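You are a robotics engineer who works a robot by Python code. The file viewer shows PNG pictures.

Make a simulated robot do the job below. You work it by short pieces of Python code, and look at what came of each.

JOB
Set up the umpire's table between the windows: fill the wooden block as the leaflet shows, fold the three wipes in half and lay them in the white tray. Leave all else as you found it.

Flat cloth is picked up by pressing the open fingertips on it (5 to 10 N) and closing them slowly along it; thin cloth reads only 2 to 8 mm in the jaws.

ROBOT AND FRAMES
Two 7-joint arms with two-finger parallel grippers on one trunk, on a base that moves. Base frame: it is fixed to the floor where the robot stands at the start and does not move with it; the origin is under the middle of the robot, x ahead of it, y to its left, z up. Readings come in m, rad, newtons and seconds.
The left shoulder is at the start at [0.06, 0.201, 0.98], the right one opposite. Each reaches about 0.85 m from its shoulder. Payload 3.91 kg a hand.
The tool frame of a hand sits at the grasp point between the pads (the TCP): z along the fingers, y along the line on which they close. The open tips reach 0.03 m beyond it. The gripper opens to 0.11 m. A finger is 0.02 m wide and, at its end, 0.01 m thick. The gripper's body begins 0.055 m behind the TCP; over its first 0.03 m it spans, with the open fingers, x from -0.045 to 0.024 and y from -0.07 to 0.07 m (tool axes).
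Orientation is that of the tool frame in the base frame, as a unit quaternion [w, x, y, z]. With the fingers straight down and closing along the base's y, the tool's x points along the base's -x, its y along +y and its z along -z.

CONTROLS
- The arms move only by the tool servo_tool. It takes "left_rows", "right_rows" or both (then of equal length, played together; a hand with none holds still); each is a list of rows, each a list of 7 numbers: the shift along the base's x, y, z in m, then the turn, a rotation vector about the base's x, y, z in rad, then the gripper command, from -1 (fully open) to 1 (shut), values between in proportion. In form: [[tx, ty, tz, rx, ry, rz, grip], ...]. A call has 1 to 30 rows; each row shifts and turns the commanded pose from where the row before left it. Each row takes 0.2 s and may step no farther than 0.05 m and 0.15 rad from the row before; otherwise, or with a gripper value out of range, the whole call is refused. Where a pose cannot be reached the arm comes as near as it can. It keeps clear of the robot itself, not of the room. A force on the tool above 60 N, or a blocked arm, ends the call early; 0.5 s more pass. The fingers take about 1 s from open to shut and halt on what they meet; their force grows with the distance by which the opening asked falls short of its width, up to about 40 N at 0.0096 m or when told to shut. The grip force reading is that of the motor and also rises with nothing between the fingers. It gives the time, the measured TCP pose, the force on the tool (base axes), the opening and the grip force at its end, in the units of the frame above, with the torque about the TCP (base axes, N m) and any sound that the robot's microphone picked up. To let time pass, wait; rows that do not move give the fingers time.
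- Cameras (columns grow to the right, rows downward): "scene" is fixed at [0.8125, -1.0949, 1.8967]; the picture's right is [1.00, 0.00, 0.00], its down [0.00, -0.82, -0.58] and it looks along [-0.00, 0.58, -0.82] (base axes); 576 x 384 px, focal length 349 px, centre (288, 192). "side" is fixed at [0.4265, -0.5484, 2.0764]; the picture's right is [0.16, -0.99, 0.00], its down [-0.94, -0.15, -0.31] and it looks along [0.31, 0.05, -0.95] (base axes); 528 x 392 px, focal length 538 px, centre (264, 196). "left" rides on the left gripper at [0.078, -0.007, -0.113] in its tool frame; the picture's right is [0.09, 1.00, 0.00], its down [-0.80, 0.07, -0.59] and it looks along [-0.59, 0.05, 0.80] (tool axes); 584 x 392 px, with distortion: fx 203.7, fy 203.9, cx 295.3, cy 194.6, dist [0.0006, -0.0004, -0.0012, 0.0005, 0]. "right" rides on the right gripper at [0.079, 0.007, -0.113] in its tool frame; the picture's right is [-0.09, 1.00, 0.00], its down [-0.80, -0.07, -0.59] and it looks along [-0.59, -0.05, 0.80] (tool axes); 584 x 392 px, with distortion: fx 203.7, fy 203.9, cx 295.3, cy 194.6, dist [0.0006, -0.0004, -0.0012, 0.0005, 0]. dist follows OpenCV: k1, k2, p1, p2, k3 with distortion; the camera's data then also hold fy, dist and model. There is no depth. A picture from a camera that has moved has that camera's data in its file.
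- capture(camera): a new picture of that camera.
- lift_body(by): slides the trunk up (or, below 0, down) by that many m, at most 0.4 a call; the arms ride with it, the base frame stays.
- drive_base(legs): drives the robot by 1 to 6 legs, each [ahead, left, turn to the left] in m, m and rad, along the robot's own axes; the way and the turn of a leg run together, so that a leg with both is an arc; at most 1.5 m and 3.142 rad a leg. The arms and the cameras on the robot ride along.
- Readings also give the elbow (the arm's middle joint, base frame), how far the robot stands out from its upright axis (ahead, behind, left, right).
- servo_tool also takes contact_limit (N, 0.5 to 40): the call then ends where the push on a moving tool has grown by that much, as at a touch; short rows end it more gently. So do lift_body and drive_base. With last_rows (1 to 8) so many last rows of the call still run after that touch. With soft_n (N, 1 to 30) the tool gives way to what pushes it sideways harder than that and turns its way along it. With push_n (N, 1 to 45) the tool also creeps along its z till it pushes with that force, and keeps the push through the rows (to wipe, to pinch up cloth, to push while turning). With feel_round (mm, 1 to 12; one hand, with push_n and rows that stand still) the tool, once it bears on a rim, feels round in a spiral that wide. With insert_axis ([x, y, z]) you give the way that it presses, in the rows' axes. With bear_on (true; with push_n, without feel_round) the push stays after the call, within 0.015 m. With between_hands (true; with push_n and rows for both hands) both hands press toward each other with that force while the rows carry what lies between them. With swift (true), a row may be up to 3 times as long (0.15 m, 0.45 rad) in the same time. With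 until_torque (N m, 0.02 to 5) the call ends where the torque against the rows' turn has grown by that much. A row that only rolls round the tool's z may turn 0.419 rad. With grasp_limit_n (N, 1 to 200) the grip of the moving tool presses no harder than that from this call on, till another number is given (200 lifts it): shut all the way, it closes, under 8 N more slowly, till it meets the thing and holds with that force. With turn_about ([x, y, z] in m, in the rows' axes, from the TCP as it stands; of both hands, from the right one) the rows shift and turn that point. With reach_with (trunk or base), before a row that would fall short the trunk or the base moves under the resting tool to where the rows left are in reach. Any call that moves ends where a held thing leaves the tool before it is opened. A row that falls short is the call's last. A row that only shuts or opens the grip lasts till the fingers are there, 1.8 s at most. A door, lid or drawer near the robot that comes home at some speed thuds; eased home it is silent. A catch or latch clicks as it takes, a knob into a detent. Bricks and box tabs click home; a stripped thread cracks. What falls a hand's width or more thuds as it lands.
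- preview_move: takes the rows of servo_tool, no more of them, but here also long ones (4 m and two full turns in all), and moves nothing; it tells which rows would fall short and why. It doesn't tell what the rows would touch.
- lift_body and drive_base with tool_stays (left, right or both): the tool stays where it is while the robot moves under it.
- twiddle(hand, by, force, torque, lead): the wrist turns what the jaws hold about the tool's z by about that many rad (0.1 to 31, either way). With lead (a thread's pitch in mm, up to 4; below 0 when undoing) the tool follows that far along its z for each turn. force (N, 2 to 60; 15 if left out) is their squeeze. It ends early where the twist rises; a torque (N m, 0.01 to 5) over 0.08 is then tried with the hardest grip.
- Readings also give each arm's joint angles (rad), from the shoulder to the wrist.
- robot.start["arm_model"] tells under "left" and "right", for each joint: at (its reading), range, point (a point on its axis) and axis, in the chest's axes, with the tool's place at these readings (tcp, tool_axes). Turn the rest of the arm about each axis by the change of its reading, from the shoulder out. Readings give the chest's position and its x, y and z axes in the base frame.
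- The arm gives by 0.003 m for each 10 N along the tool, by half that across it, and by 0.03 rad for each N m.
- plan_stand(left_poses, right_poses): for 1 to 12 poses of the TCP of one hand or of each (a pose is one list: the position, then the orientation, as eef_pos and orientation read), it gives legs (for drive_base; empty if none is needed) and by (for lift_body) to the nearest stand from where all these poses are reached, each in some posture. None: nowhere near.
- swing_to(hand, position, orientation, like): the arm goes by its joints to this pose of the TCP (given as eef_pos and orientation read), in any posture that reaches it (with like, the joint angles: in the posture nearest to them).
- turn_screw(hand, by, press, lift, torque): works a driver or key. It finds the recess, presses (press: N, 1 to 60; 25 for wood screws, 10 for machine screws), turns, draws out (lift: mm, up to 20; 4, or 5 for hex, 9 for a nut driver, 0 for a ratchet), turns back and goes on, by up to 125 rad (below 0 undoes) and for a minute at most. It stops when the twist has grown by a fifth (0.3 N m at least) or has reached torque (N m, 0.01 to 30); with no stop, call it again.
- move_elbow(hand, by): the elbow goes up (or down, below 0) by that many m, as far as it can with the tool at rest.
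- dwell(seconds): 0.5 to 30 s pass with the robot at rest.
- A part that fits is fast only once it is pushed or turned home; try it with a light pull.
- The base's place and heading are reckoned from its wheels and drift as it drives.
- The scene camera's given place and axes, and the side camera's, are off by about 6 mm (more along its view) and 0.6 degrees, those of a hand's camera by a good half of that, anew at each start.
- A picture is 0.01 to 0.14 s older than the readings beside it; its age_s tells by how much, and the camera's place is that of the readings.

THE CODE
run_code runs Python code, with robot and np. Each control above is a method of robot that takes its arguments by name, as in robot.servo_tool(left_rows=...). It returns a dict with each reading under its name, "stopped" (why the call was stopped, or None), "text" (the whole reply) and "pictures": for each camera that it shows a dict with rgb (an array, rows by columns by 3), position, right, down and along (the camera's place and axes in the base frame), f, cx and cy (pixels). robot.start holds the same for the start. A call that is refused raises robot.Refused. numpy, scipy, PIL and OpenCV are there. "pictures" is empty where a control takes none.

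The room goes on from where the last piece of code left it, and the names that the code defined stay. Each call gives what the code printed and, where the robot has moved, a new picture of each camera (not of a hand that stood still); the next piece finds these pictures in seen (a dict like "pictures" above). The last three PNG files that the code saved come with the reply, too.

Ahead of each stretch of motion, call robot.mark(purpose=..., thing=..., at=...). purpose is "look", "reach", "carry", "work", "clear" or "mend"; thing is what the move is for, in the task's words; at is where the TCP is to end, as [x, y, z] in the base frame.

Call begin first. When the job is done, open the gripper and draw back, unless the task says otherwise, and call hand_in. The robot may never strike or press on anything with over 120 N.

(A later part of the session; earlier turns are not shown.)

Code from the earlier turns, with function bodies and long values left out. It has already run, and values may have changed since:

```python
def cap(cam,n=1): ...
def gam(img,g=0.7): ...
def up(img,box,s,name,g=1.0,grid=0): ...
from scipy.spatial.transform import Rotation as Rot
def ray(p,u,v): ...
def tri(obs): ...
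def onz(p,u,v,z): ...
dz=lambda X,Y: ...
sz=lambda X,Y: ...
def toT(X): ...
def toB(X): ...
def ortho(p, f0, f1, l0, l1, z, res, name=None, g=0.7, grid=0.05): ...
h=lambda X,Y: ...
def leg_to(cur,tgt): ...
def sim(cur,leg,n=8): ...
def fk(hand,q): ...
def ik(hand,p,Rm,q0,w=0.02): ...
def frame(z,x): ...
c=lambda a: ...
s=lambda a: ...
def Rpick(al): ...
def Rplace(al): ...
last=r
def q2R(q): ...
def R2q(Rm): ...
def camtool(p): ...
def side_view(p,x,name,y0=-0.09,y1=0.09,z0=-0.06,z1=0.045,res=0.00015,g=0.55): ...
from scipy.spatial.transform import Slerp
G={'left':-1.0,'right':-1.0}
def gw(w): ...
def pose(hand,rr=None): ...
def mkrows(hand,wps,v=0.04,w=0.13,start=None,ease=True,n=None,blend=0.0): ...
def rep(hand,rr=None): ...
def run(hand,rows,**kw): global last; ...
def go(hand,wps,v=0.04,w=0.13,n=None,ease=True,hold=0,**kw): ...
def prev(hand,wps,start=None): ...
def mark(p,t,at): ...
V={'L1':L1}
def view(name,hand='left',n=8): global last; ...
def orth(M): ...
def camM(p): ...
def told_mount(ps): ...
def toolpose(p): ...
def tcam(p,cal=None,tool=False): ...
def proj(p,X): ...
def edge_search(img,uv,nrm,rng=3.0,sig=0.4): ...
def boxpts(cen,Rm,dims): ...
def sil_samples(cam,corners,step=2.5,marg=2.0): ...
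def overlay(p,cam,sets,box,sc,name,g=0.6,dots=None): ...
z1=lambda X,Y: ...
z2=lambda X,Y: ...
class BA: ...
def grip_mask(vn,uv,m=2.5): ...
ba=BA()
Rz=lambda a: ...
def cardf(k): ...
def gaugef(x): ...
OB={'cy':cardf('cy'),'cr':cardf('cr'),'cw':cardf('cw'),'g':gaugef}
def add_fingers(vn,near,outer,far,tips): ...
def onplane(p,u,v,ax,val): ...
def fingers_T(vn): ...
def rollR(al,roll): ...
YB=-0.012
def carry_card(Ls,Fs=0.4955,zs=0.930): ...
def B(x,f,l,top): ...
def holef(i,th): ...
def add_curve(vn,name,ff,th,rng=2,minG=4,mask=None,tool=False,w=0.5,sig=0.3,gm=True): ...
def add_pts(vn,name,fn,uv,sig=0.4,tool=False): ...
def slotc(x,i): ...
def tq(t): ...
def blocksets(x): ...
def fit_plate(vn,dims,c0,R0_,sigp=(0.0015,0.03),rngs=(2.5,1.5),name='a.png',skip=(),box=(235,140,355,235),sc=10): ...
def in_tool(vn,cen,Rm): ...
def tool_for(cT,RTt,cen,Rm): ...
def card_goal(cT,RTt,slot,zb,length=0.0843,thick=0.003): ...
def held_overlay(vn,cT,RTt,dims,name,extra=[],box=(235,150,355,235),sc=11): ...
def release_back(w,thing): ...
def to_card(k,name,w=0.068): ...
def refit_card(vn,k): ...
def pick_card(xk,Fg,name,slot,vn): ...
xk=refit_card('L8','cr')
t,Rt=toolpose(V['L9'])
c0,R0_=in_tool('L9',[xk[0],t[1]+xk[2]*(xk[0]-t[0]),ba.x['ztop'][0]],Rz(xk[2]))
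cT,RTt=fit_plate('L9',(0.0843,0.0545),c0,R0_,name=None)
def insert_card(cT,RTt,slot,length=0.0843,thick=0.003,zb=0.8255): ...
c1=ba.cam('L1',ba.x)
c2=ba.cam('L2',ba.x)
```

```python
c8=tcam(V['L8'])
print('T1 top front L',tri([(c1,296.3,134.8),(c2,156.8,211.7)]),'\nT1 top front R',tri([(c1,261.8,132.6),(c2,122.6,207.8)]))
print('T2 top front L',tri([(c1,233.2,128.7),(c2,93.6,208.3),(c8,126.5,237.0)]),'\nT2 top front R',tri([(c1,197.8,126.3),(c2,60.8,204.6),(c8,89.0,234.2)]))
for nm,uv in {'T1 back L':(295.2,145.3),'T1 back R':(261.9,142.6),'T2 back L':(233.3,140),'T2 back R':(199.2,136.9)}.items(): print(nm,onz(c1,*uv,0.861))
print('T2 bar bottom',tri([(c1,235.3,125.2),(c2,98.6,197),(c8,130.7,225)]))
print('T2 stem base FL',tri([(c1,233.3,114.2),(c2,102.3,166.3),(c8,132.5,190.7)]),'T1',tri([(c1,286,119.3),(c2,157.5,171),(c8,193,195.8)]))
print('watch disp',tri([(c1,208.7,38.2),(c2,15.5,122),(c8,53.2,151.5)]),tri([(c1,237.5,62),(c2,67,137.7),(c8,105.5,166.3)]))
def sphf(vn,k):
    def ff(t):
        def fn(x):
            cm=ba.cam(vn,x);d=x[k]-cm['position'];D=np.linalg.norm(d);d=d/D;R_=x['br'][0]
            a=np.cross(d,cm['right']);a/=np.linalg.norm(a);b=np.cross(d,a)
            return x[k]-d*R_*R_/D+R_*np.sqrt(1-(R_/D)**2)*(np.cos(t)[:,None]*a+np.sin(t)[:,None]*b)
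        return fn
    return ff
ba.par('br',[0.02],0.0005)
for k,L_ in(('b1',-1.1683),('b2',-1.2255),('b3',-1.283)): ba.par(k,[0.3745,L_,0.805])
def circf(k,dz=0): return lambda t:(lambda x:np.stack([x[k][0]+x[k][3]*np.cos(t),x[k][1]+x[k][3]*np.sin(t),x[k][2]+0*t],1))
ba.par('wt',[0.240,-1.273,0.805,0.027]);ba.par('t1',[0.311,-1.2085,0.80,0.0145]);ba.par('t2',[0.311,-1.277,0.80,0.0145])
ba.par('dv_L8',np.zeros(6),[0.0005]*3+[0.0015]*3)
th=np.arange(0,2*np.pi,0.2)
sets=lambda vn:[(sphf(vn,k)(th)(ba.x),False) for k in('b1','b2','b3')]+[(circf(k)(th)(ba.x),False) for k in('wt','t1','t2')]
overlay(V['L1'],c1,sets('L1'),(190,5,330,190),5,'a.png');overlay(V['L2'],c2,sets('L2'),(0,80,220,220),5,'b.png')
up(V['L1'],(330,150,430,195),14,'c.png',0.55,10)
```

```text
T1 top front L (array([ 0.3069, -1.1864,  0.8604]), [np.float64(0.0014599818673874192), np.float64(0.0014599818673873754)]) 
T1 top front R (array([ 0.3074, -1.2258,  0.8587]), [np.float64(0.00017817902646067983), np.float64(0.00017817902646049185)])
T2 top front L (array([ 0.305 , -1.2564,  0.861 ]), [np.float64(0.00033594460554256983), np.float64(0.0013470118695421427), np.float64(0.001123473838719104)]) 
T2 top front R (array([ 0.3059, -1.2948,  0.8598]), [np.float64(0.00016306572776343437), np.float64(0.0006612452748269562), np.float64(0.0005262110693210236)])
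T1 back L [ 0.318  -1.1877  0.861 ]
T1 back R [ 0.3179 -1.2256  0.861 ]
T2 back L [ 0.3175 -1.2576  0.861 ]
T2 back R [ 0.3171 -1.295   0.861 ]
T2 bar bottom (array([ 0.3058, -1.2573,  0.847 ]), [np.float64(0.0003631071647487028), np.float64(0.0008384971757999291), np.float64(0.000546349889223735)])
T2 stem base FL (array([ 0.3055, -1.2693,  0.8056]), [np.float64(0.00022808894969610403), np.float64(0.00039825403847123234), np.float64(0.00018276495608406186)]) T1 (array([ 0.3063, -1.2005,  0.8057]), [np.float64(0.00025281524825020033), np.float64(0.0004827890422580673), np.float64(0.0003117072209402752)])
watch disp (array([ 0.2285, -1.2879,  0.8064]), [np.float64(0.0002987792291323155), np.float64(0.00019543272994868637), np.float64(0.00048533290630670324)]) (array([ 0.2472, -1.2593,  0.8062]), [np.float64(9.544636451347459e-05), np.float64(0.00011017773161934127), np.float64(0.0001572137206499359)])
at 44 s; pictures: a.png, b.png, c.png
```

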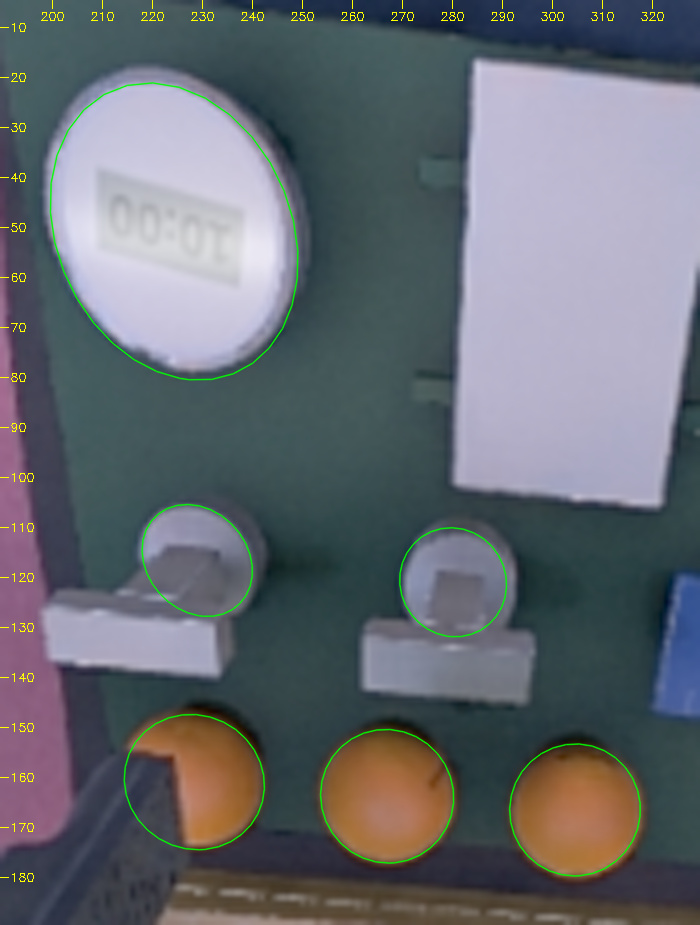

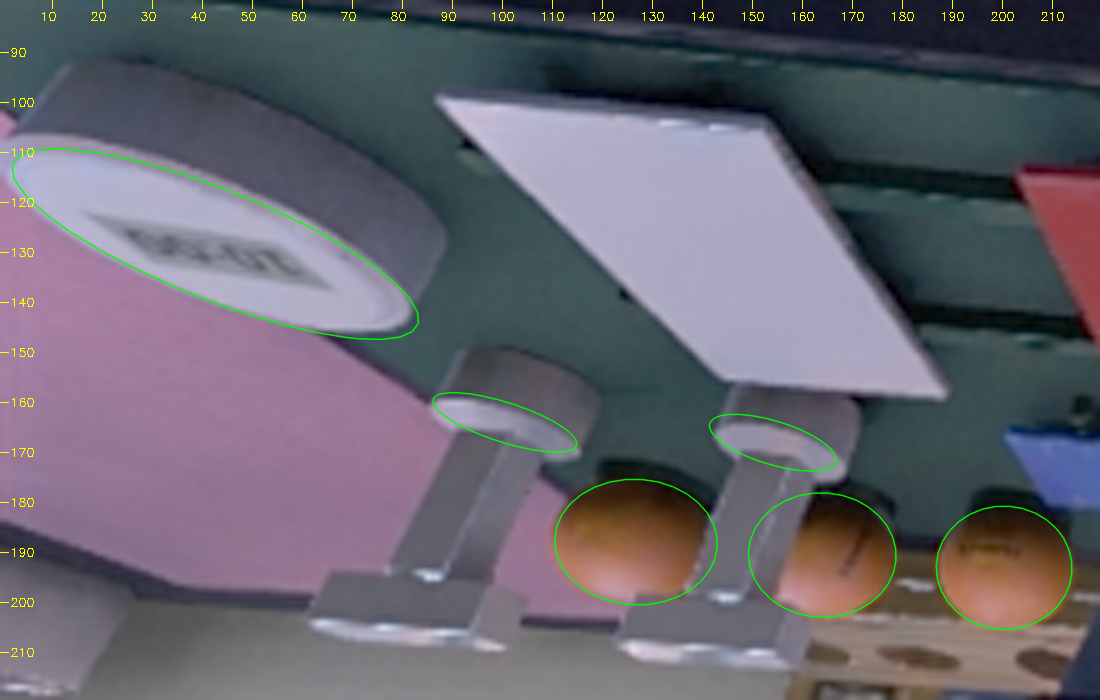

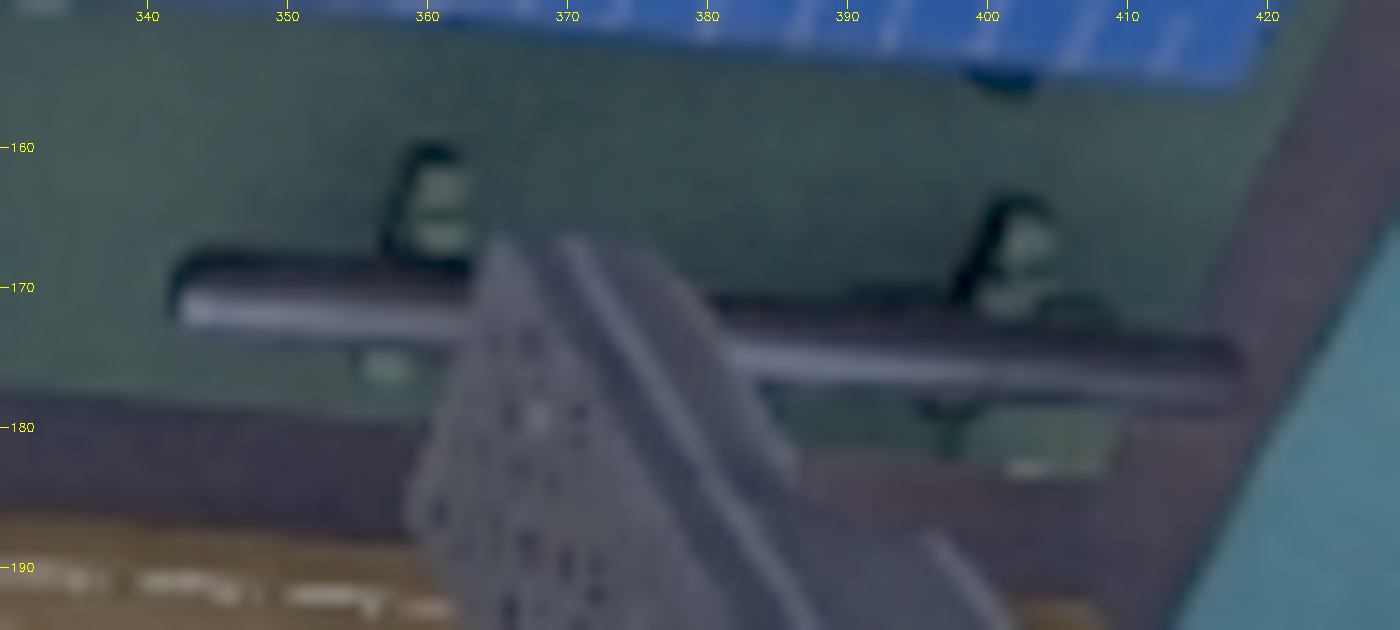

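```python
SC={'table':(0.195,0.56,-1.95,-0.41,0.7,0.785),'wall':(0.562,0.7,-2.5,-0.3,0,2),'shelf':(0.36,0.56,-0.975,-0.5,1.10,1.6),
'block':(0.42,0.548,-1.306,-0.975,0.78,0.8085),'ledge':(0.51,0.548,-1.306,-0.975,0.78,0.8235),
'T1':(0.297,0.327,-1.226,-1.187,0.78,0.861),'T2':(0.296,0.326,-1.295,-1.256,0.78,0.861),'watch':(0.21,0.266,-1.301,-1.246,0.78,0.8065),
'b1':(0.354,0.395,-1.189,-1.148,0.78,0.825),'b2':(0.354,0.395,-1.246,-1.205,0.78,0.825),'b3':(0.354,0.395,-1.303,-1.263,0.78,0.825),
'pen':(0.376,0.388,-1.11,-0.98,0.78,0.802),'gauge':(0.305,0.347,-1.148,-0.995,0.78,0.796),
'cY':(0.526,0.536,-1.039,-0.983,0.8,0.88),'cR':(0.525,0.535,-1.108,-1.053,0.8,0.88),'tray':(0.205,0.54,-1.87,-1.59,0.78,0.86)}
def gridbox(x0,x1,y0,y1,z0,z1,d=0.01):
    g=np.stack(np.meshgrid(*[np.linspace(a,b,max(2,int(np.ceil((b-a)/d))+1)) for a,b in((x0,x1),(y0,y1),(z0,z1))],indexing='ij'),-1).reshape(-1,3);return g
def grip_parts(w):
    o=w/2
    return {'fing':np.vstack([gridbox(-.01,.01,o,o+.01,0.003,.03,.005),gridbox(-.01,.01,-o-.01,-o,0.003,.03,.005),gridbox(-.01,.01,o,o+.015,-.055,.003,.007),gridbox(-.01,.01,-o-.015,-o,-.055,.003,.007)]),
     'body':gridbox(-.045,.03,-.072,.072,-.125,-.055,.012),'cam':gridbox(.03,.105,-.03,.03,-.14,-.10,.012),'wrist':gridbox(-.05,.05,-.055,.055,-.26,-.125,.025)}
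def clear(hand,rows,start=None,held=None,skip=(),w=None,thr=0.03):
    p,Rm=start if start is not None else pose(hand);p=p.copy();best={}
    for i,r_ in enumerate(rows):
        for sub in range(2):
            p=p+toT(r_[:3])/2;Rm=Rot.from_rotvec(toT(r_[3:6])/2).as_matrix()@Rm
            parts=grip_parts(w if w is not None else (1-r_[6])*0.055)
            if held is not None: parts['held']=held
            for pn,Q in parts.items():
                X=p+Q@Rm.T
                for k,b in SC.items():
                    if k in skip: continue
                    lo=np.array(b[0::2]);hi=np.array(b[1::2]);dd=np.maximum(lo-X,X-hi)
                    d=(np.linalg.norm(np.maximum(dd,0),axis=1)+np.minimum(dd.max(1),0)).min()
                    if d<best.get((pn,k),(thr,))[0]: best[(pn,k)]=(d,i)
    print(len(rows),'rows;',', '.join('%s-%s %.0fmm@%d'%(a,b,d*1000,i) for (a,b),(d,i) in sorted(best.items(),key=lambda t:t[1])))
def plate_pts(cT,RTt,ln,wd,th_=0.003): return cT+gridbox(-ln/2,ln/2,-wd/2,wd/2,-th_,0,0.007)@RTt.T
p0,R0_=pose('left');x=ba.x['cw'];Fg=0.204;Lg=x[1]+x[2]*(Fg-x[0]);Rg_=Rz(x[2])@Rpick(60);Y=Rz(YB)
wA=[(p0-R0_[:,2]*0.035,R0_,None,0.02),([0.39,p0[1]*0.7+Lg*0.3,0.935],Y@rollR(37,140),gw(0.068)),([0.29,(p0[1]+Lg*3)/4,0.935],Y@rollR(45,90),None),([0.21,Lg,0.895],Y@rollR(54,35),None),([Fg-0.012,Lg,0.84],Rg_,None)]
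G['left']=gw(0.059);rows=mkrows('left',wA,w=0.14);clear('left',rows);print(robot.preview_move(left_rows=rows)['text']);G['left']=1.0
pg,Rg=card_goal(cT,RTt,2,0.8295);p1=np.array([Fg,Lg,0.8185]);Ls=pg[1]
wB=[(p1+[0.003,0,0.03],Rg_,None,0.02),([0.22,p1[1]*0.75+Ls*0.25,0.915],Y@rollR(53,40),None),([0.30,(p1[1]+Ls)/2,0.955],Y@rollR(45,90),None),([0.41,Ls,0.96],Y@rollR(36,148),None),(pg+[-0.02,0,0.02],Rg,None),(pg,Rg,None,0.012),(pg-[0,0,0.034],Rg,None)]
clear('left',mkrows('left',wB,start=(p1,Rg_),w=0.14),start=(p1,Rg_),held=plate_pts(cT,RTt,0.0843,0.0545),w=0.054)
```

```text
26 rows; fing-cR 2mm@0, fing-cY 2mm@0, fing-watch 22mm@25, fing-table 24mm@25, fing-wall 30mm@0
every row is in reach
29 rows; held-ledge -18mm@28, held-block -13mm@28, held-T1 -3mm@3, fing-cR 5mm@28, fing-table 7mm@0, held-table 10mm@28, held-gauge 14mm@0, held-cR 15mm@27, held-T2 26mm@5, fing-wall 27mm@27, fing-watch 27mm@0
at 44 s; pictures: scene, side
```

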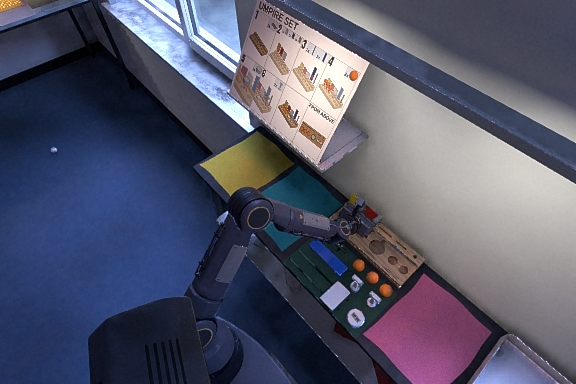

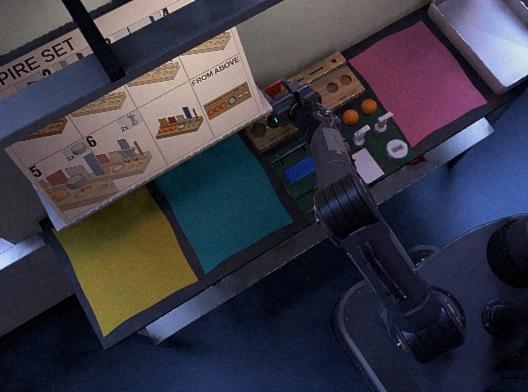

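```python
def wpsB(p1,Rg_,pg,Rg):
    Ls=pg[1];return [(p1+[-0.008,0,0.03],Rg_,None,0.02),([0.195,Ls-0.01,0.92],Y@rollR(55,30),None),([0.29,Ls,0.958],Y@rollR(45,90),None),([0.41,Ls,0.96],Y@rollR(36,148),None),(pg+[-0.02,0,0.02],Rg,None),(pg,Rg,None,0.012)]
clear('left',mkrows('left',wpsB(p1,Rg_,pg,Rg),start=(p1,Rg_),w=0.14),start=(p1,Rg_),held=plate_pts(cT,RTt,0.0843,0.0545),w=0.054)
release_back(0.0585,'red card')
pg_,Rg_=to_card('cw','white card')
p=view('L11',n=6);xk=refit_card('L11','cw');overlay(p,tcam(p),[(OB[k](ba.x),True) for k in('cw','g')]+fingers_T('L11'),(180,110,410,240),6,'a.png')
```

```text
28 rows; held-ledge 6mm@27, held-T1 6mm@0, fing-table 7mm@0, held-table 12mm@0, held-cR 15mm@27, fing-cR 15mm@27, held-gauge 16mm@0, held-block 21mm@27, fing-wall 27mm@27, fing-watch 27mm@0
left t 44.7 p [ 0.5047 -1.081   0.8836] z [ 0.8717 -0.0057 -0.49  ] x [ 0.4899 -0.0051  0.8717] F [-0.066  -0.0751 -0.3   ] Tq [ 0.0348  0.0093 -0.01  ] open 0.061 gf 0.2 
   q [-0.084, 0.894, 0.087, 1.508, -2.377, 0.469, -1.014] elb [ 0.1179 -0.9582  1.186 ] chest [-0.2038 -1.2106  0.9792] stop: None
    ["left joints allow a turn about the tool's z of: [2.793, -5.411]"]
left t 50.3 p [ 0.1921 -1.1806  0.8395] z [ 0.4927 -0.0059 -0.8702] x [-0.8701  0.0071 -0.4927] F [-0.2731 -0.1594  0.    ] Tq [ 0.0508 -0.018   0.01  ] open 0.067 gf 0.2 
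   q [-0.25, 0.67, 0.449, 2.213, -1.607, 0.812, 1.95] elb [ 0.059  -0.9677  1.246 ] chest [-0.2043 -1.2107  0.9793] stop: None
    ["left joints allow a turn about the tool's z of: [4.887, -1.047]"]
cw [ 0.2454 -1.1819 -0.0104] -> [ 0.2453 -1.182  -0.0139]
at 50 s; pictures: scene, left, side, a.png
```

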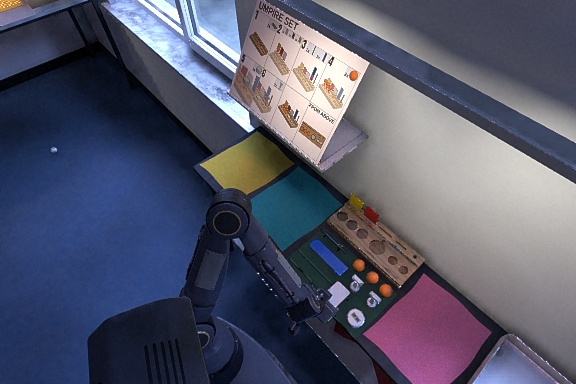

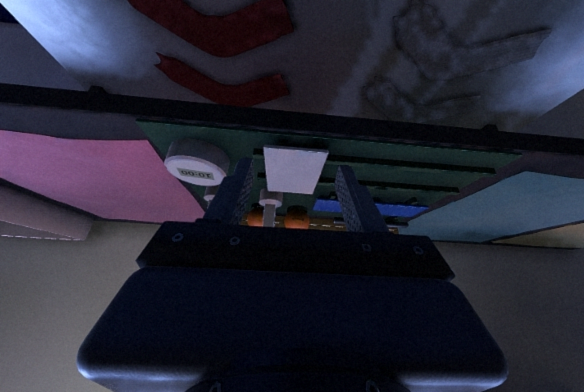

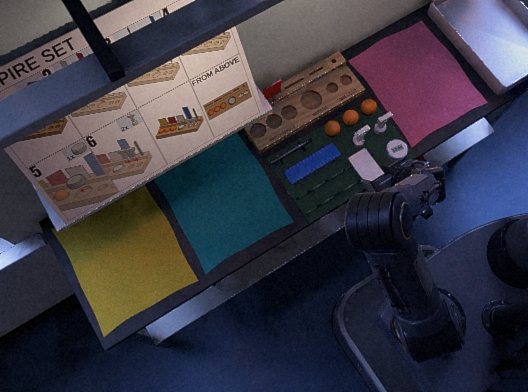

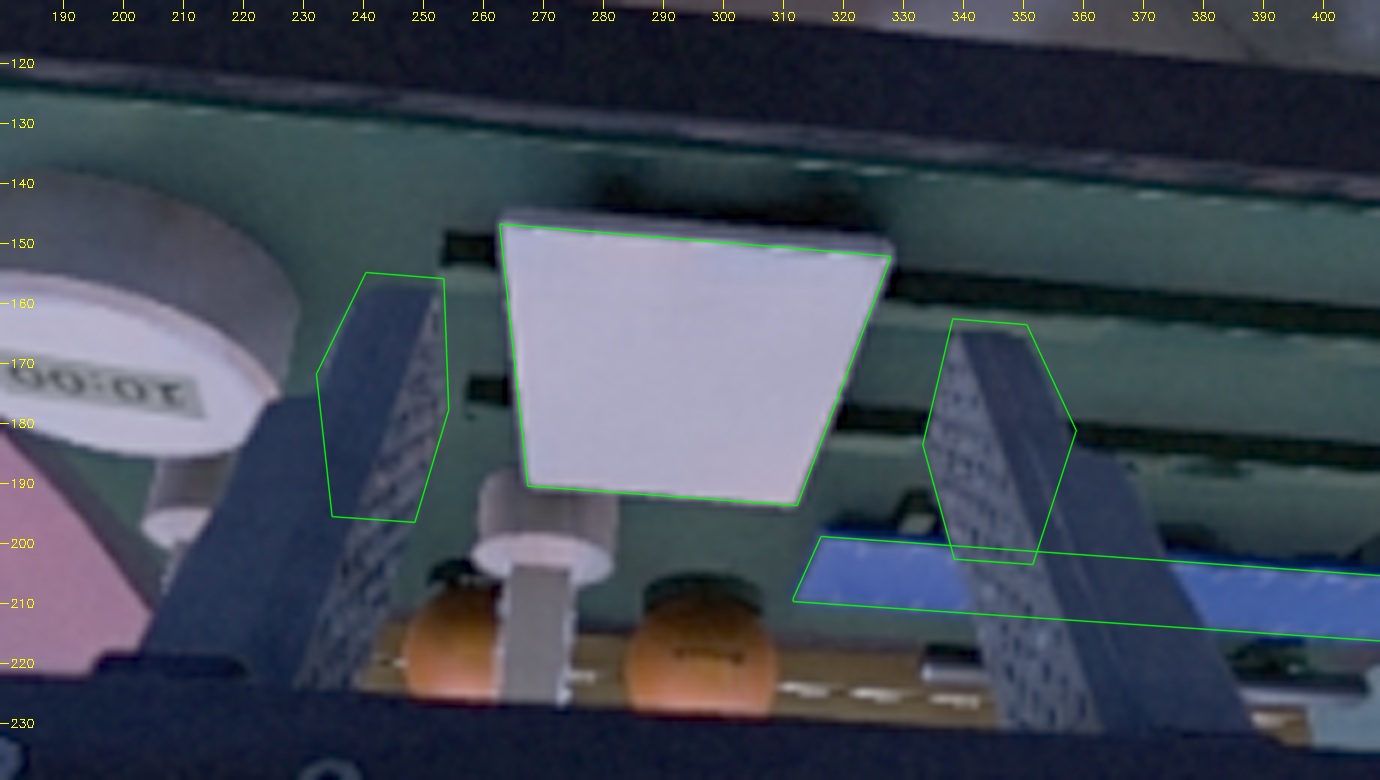

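```python
Fg=0.204;Lg=xk[1]+xk[2]*(Fg-xk[0]);Rg_=Rz(xk[2])@Rpick(60)
go('left',[([Fg,Lg,0.818],Rg_,gw(0.062))],v=0.006)
run('left',[[0,0,0,0,0,0,1.0]],grasp_limit_n=15)
assert 0.052<last['left_opening']<0.056
view('L12',n=4);t,Rt=toolpose(V['L12'])
c0,R0_=in_tool('L12',[xk[0],t[1]+xk[2]*(xk[0]-t[0]),ba.x['ztop'][0]],Rz(xk[2]))
cT,RTt=fit_plate('L12',(0.0843,0.0545),c0,R0_,name='a.png')
pg,Rg=card_goal(cT,RTt,2,0.8295)
mark('carry','white card',pg-[0,0,0.034])
go('left',wpsB(*pose('left'),pg,Rg),w=0.14)
view('L13');held_overlay('L13',cT,RTt,(0.0843,0.0545),'b.png',box=(215,150,375,235),sc=9);up(V['L13'],(215,150,375,235),9,'c.png',0.6,10)
```

```text
left t 52.1 p [ 0.2039 -1.1817  0.8186] z [ 0.502  -0.0067 -0.8648] x [-0.8648  0.0107 -0.5021] F [-0.3483 -0.0934 -0.1   ] Tq [ 0.0225 -0.0198  0.    ] open 0.061 gf 0.0 
   q [-0.244, 0.744, 0.408, 2.19, -1.719, 0.806, 2.019] elb [ 0.0774 -0.9771  1.232 ] chest [-0.2043 -1.2107  0.9793] stop: None
    ["left joints allow a turn about the tool's z of: [5.061, -1.047]"]
left t 53.6 p [ 0.2042 -1.1814  0.8186] z [ 0.502  -0.0067 -0.8648] x [-0.8648  0.0107 -0.5021] F [-1.2701 -0.0821  2.2   ] Tq [0.1441 0.0731 0.07  ] open 0.0542 gf 11.9 
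   q [-0.244, 0.744, 0.408, 2.19, -1.721, 0.805, 2.021] elb [ 0.0766 -0.9764  1.232 ] chest [-0.2043 -1.2107  0.9793] stop: None
    ["left joints allow a turn about the tool's z of: [5.061, -1.047]"]
fit [ 0.0001 -0.0001  0.0002  0.0025 -0.0098 -0.0059]
left t 59.6 p [ 0.5048 -1.1495  0.9123] z [ 0.8692 -0.0087 -0.4943] x [ 0.4943 -0.0093  0.8693] F [-0.0569 -0.2163 -0.2   ] Tq [0.0396 0.0451 0.01  ] open 0.0542 gf 12.4 
   q [-0.147, 0.93, 0.229, 1.431, -2.1, 0.588, -1.307] elb [ 0.1235 -0.9777  1.183 ] chest [-0.2037 -1.2107  0.9792] stop: None
    ["left joints allow a turn about the tool's z of: [3.142, -5.411]"]
lower corners [[ 0.5276 -1.1766  0.8291]
 [ 0.528  -1.1221  0.8292]]
at 60 s; pictures: scene, left, side, a.png, b.png, c.png
```

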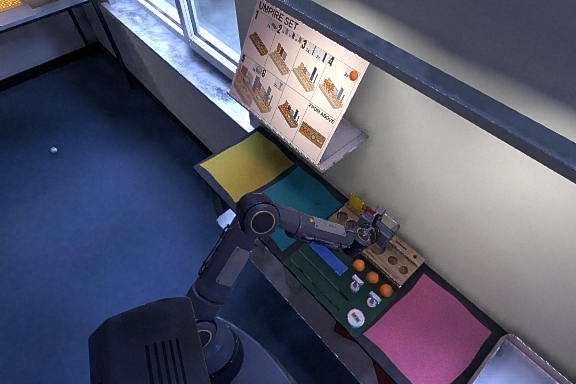

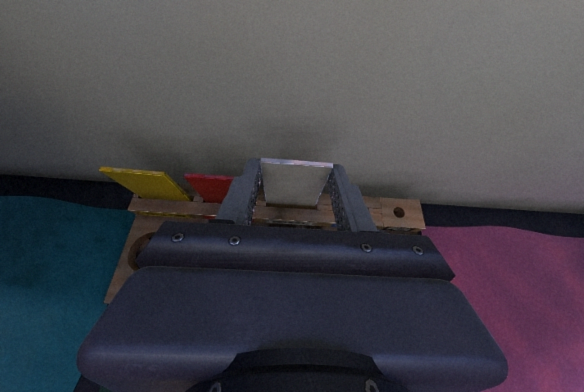

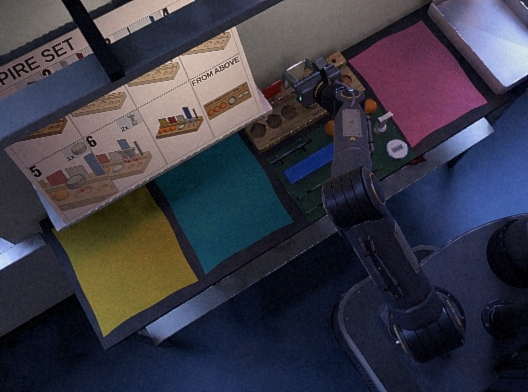

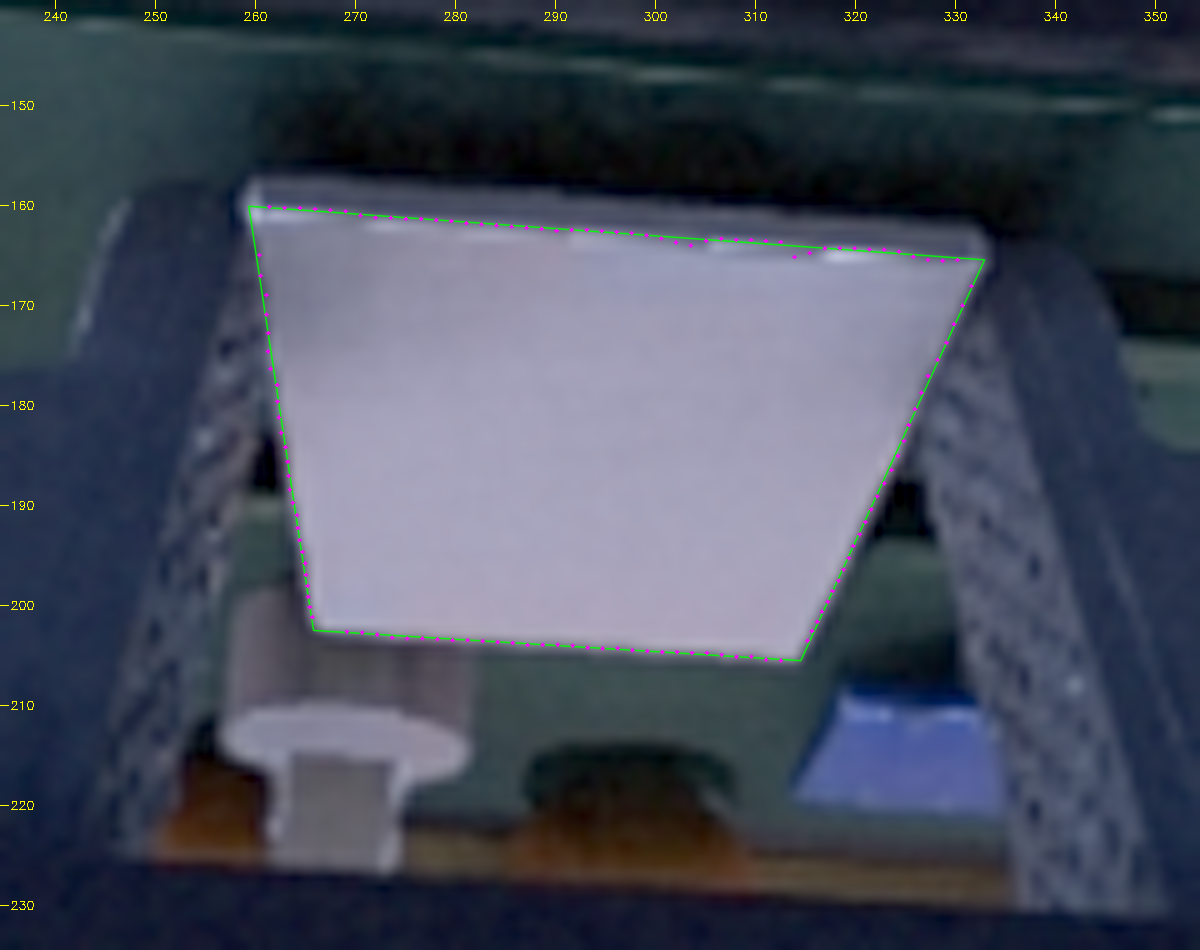

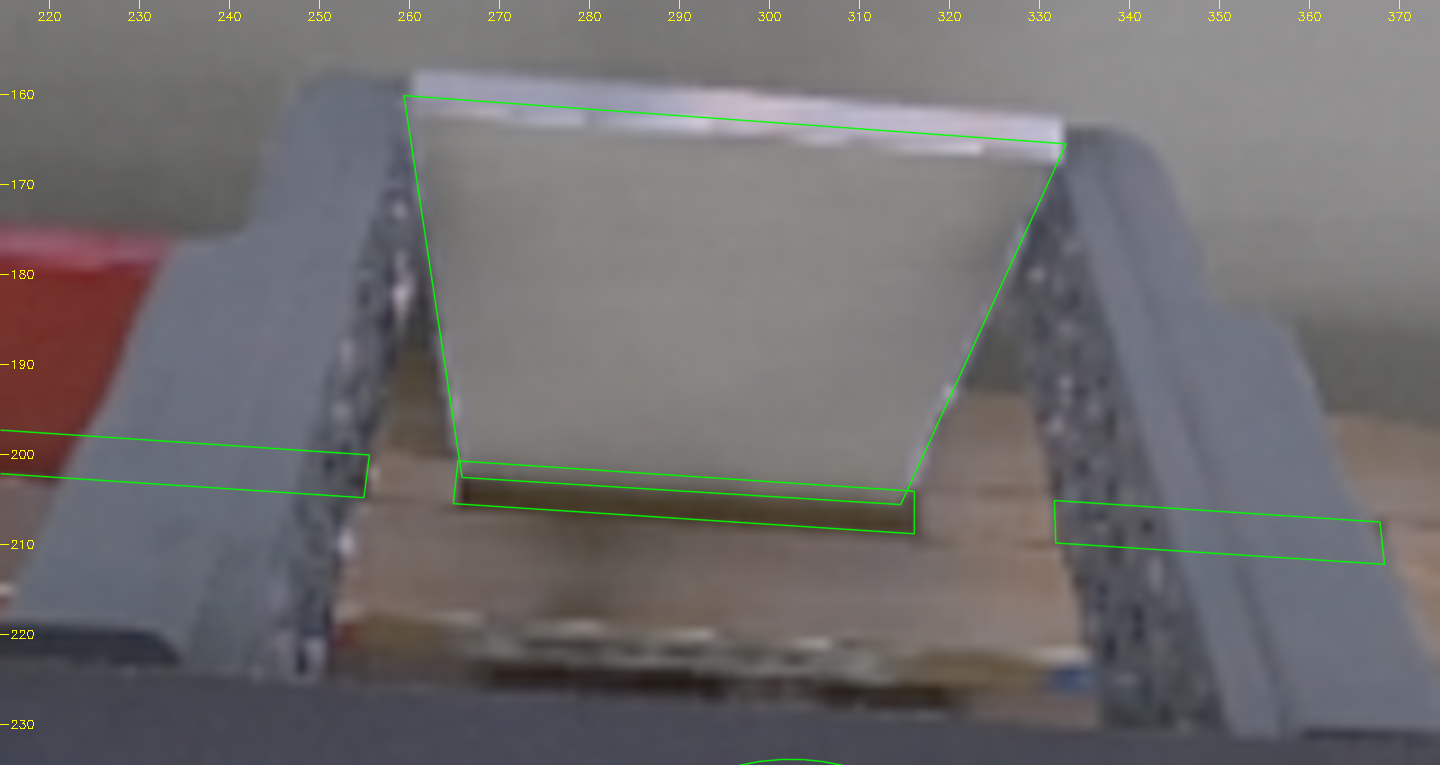

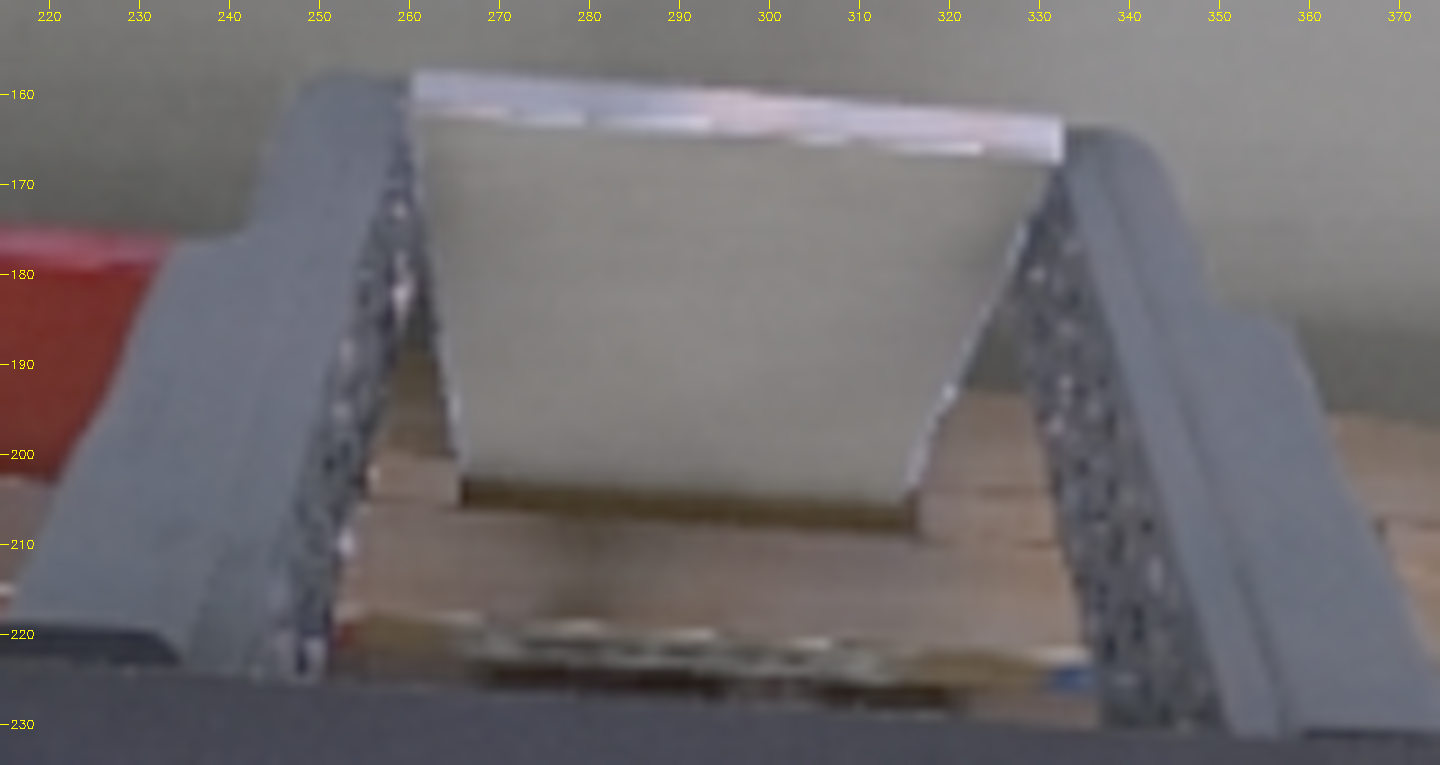

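```python
ba.x['sl'][4]-=0.0004
insert_card(cT,RTt,2)
SC['cW']=(0.524,0.534,-1.178,-1.122,0.8,0.88)
xg=ba.x['g'];Rgp=Rz(xg[2]-np.pi/2)@Rpick(60);Lg=-1.05;pgg=np.array([xg[0]-xg[2]*(Lg-xg[1]),Lg,0.8182])
p0,R0_=pose('left')
wG=[(p0-R0_[:,2]*0.035,R0_,None,0.02),([0.40,-1.10,0.93],Slerp([0,1],Rot.from_matrix([R0_,Rgp]))(0.45).as_matrix(),gw(0.054)),(pgg+[0.005,0.025,0.065],Rgp,None),(pgg+[0,0.015,0.035],Rgp,None)]
G['left']=gw(0.059);rows=mkrows('left',wG+[(pgg,Rgp,None)],w=0.14);clear('left',rows);print(robot.preview_move(left_rows=rows)['text']);G['left']=1.0
```

```text
[ 0.5046 -1.1502  0.9086] [ 0.5048 -1.1495  0.9123]
left t 62.5 p [ 0.5051 -1.1501  0.8789] z [ 0.8683 -0.0164 -0.4958] x [ 0.4956 -0.0151  0.8684] F [-0.1411 -0.0091  0.    ] Tq [ 0.0198  0.0225 -0.01  ] open 0.0542 gf 12.4 
   q [-0.12, 0.991, 0.229, 1.438, -2.225, 0.599, -1.199] elb [ 0.1362 -0.9782  1.165 ] chest [-0.2038 -1.2108  0.9791] stop: stopped in row 12 (left hand): the force on the tool changed by as much as was asked; the commanded pose now lies on the row's line, as far along as the tool got
    ["left joints allow a turn about the tool's z of: [3.142, -5.236]", "stopped in row 12 (left hand): the force on the tool changed by as much as was asked; the commanded pose now lies on the row's line, as far along as the tool got"]
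bottom [ 0.528  -1.1502  0.7958]
20 rows; wrist-shelf -33mm@14, fing-cW 1mm@0, fing-table 2mm@19, fing-cR 3mm@0, fing-gauge 6mm@19, fing-pen 12mm@19, fing-wall 29mm@0
every row is in reach
at 62 s; pictures: scene, left, side
```

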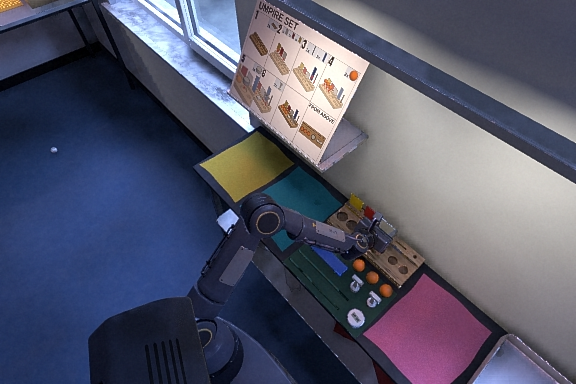

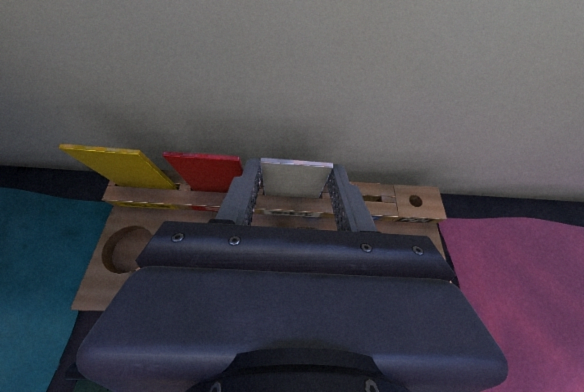

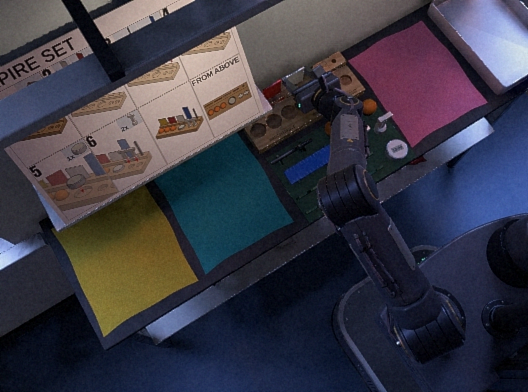

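```python
def sl(Ra,Rb,t): return Slerp([0,1],Rot.from_matrix([Ra,Rb]))(t).as_matrix()
wG=[(p0-R0_[:,2]*0.035,R0_,None,0.02),([0.385,-1.115,0.895],sl(R0_,Rgp,0.4),gw(0.054)),(pgg+[0.003,-0.012,0.045],sl(R0_,Rgp,0.85),None),(pgg+[0,0.003,0.025],Rgp,None)]
G['left']=gw(0.059);rows=mkrows('left',wG+[(pgg,Rgp,None)],w=0.14);clear('left',rows);print(robot.preview_move(left_rows=rows)['text']);G['left']=1.0
q=np.array(last['left_joint angles']);ch=toT(last['chest position'])
p_,R_=pose('left')
for i,r_ in enumerate(rows):
    p_=p_+toT(r_[:3]);R_=Rot.from_rotvec(toT(r_[3:6])).as_matrix()@R_
    q,e=ik('left',p_-ch,R_,q);pts=fk('left',q)[2]
    if i%3==0 or i==len(rows)-1: print(i,q,pts[3]+ch,pts[5]+ch)
```

```text
19 rows; wrist-shelf -8mm@14, fing-cW 1mm@0, fing-table 2mm@18, fing-cR 3mm@0, fing-gauge 6mm@18, fing-pen 12mm@18, fing-wall 29mm@0
every row is in reach
0 [-0.1279  0.9776  0.2317  1.4618 -2.2198  0.6088 -1.1989] [ 0.1323 -0.9771  1.1694] [ 0.3187 -1.1465  0.9855]
3 [-0.128   0.8557  0.277   1.5888 -1.9326  0.6541 -1.2352] [ 0.1073 -0.9629  1.199 ] [ 0.2877 -1.1446  1.0207]
6 [-0.0454  0.7735  0.3949  1.619  -1.4763  0.7253 -1.3358] [ 0.0901 -0.9354  1.2104] [ 0.28   -1.1289  1.0562]
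9 [ 0.0975  0.7385  0.518   1.6075 -1.111   0.807  -1.3833] [ 0.0806 -0.9017  1.2067] [ 0.2876 -1.094   1.0743]
12 [ 0.2711  0.7507  0.6186  1.5715 -0.81    0.8814 -1.3984] [ 0.0763 -0.8655  1.1905] [ 0.3039 -1.0421  1.0707]
15 [ 0.4496  0.7924  0.6929  1.5386 -0.5528  0.9486 -1.3816] [ 0.071  -0.8286  1.1665] [ 0.3159 -0.9817  1.0486]
18 [ 0.5412  0.9046  0.6947  1.4944 -0.4446  0.9425 -1.3653] [ 0.082  -0.8081  1.1287] [ 0.3275 -0.9474  0.9957]
at 62 s; pictures: scene, side
```

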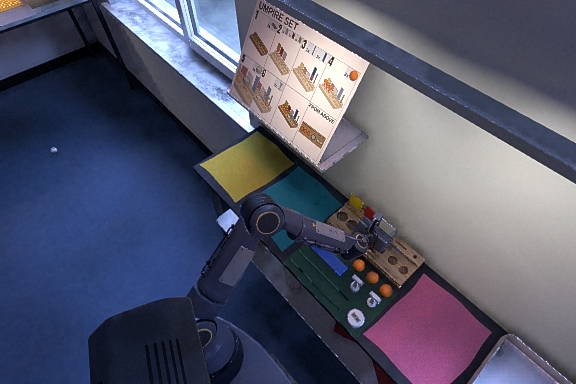

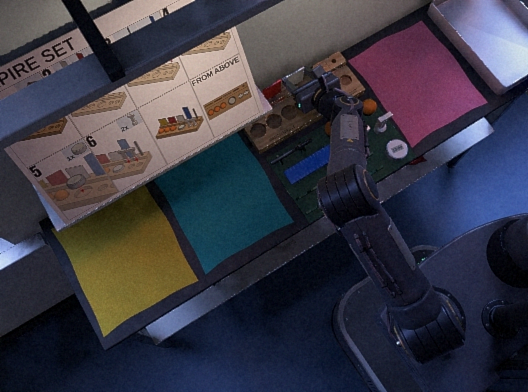

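```python
_u=np.random.RandomState(0).randn(300,3);_u/=np.linalg.norm(_u,axis=1)[:,None]
_wr=np.vstack([_u*0.062+[0,0,-0.205]]+[np.stack([0.045*np.cos(th),0.045*np.sin(th),z+0*th],1) for z in(-0.13,-0.155,-0.18)])
_gp=grip_parts
def grip_parts(w):
    d=_gp(w);d['wrist']=_wr;return d
wG=[(p0-R0_[:,2]*0.035,R0_,None,0.02),([0.375,-1.112,0.882],sl(R0_,Rgp,0.4),gw(0.054)),(pgg+[-0.003,-0.012,0.032],sl(R0_,Rgp,0.85),None),(pgg+[0,0.0,0.022],Rgp,None)]
G['left']=gw(0.059);rows=mkrows('left',wG+[(pgg,Rgp,None)],w=0.14);clear('left',rows);G['left']=1.0
release_back(0.058,'white card')
mark('reach','blue gauge',pgg)
go('left',wG,w=0.14)
p=view('L14');overlay(p,tcam(p),[(OB['g'](ba.x),True)]+fingers_T('L14'),(200,80,420,240),6,'a.png');up(p,(300,110,420,235),10,'b.png',0.5,10)
```

```text
19 rows; fing-cW 1mm@0, fing-table 2mm@18, fing-cR 3mm@0, fing-gauge 6mm@18, fing-pen 12mm@18, wrist-shelf 19mm@15, fing-wall 29mm@0
left t 63.3 p [ 0.5046 -1.1509  0.8792] z [ 0.8673 -0.0148 -0.4975] x [ 0.4974 -0.0139  0.8674] F [-0.3483 -0.0934  0.    ] Tq [ 0.0339  0.0235 -0.01  ] open 0.0583 gf 0.1 
   q [-0.124, 0.99, 0.227, 1.436, -2.217, 0.599, -1.206] elb [ 0.1356 -0.979   1.165 ] chest [-0.2038 -1.2108  0.9791] stop: None
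    ["left joints allow a turn about the tool's z of: [3.142, -5.236]"]
left t 67.5 p [ 0.3256 -1.0495  0.8412] z [ 0.0035 -0.5001 -0.866 ] x [ 0.0097  0.8659 -0.5001] F [ 0.0183 -0.2823  0.    ] Tq [ 0.0216 -0.0057 -0.02  ] open 0.0546 gf 0.0 
   q [0.531, 0.838, 0.682, 1.51, -0.389, 0.956, -1.377] elb [ 0.0724 -0.813   1.149 ] chest [-0.204  -1.2101  0.9798] stop: None
    ["left joints allow a turn about the tool's z of: [2.094, -5.236]"]
at 67 s; pictures: scene, left, side, a.png, b.png
```

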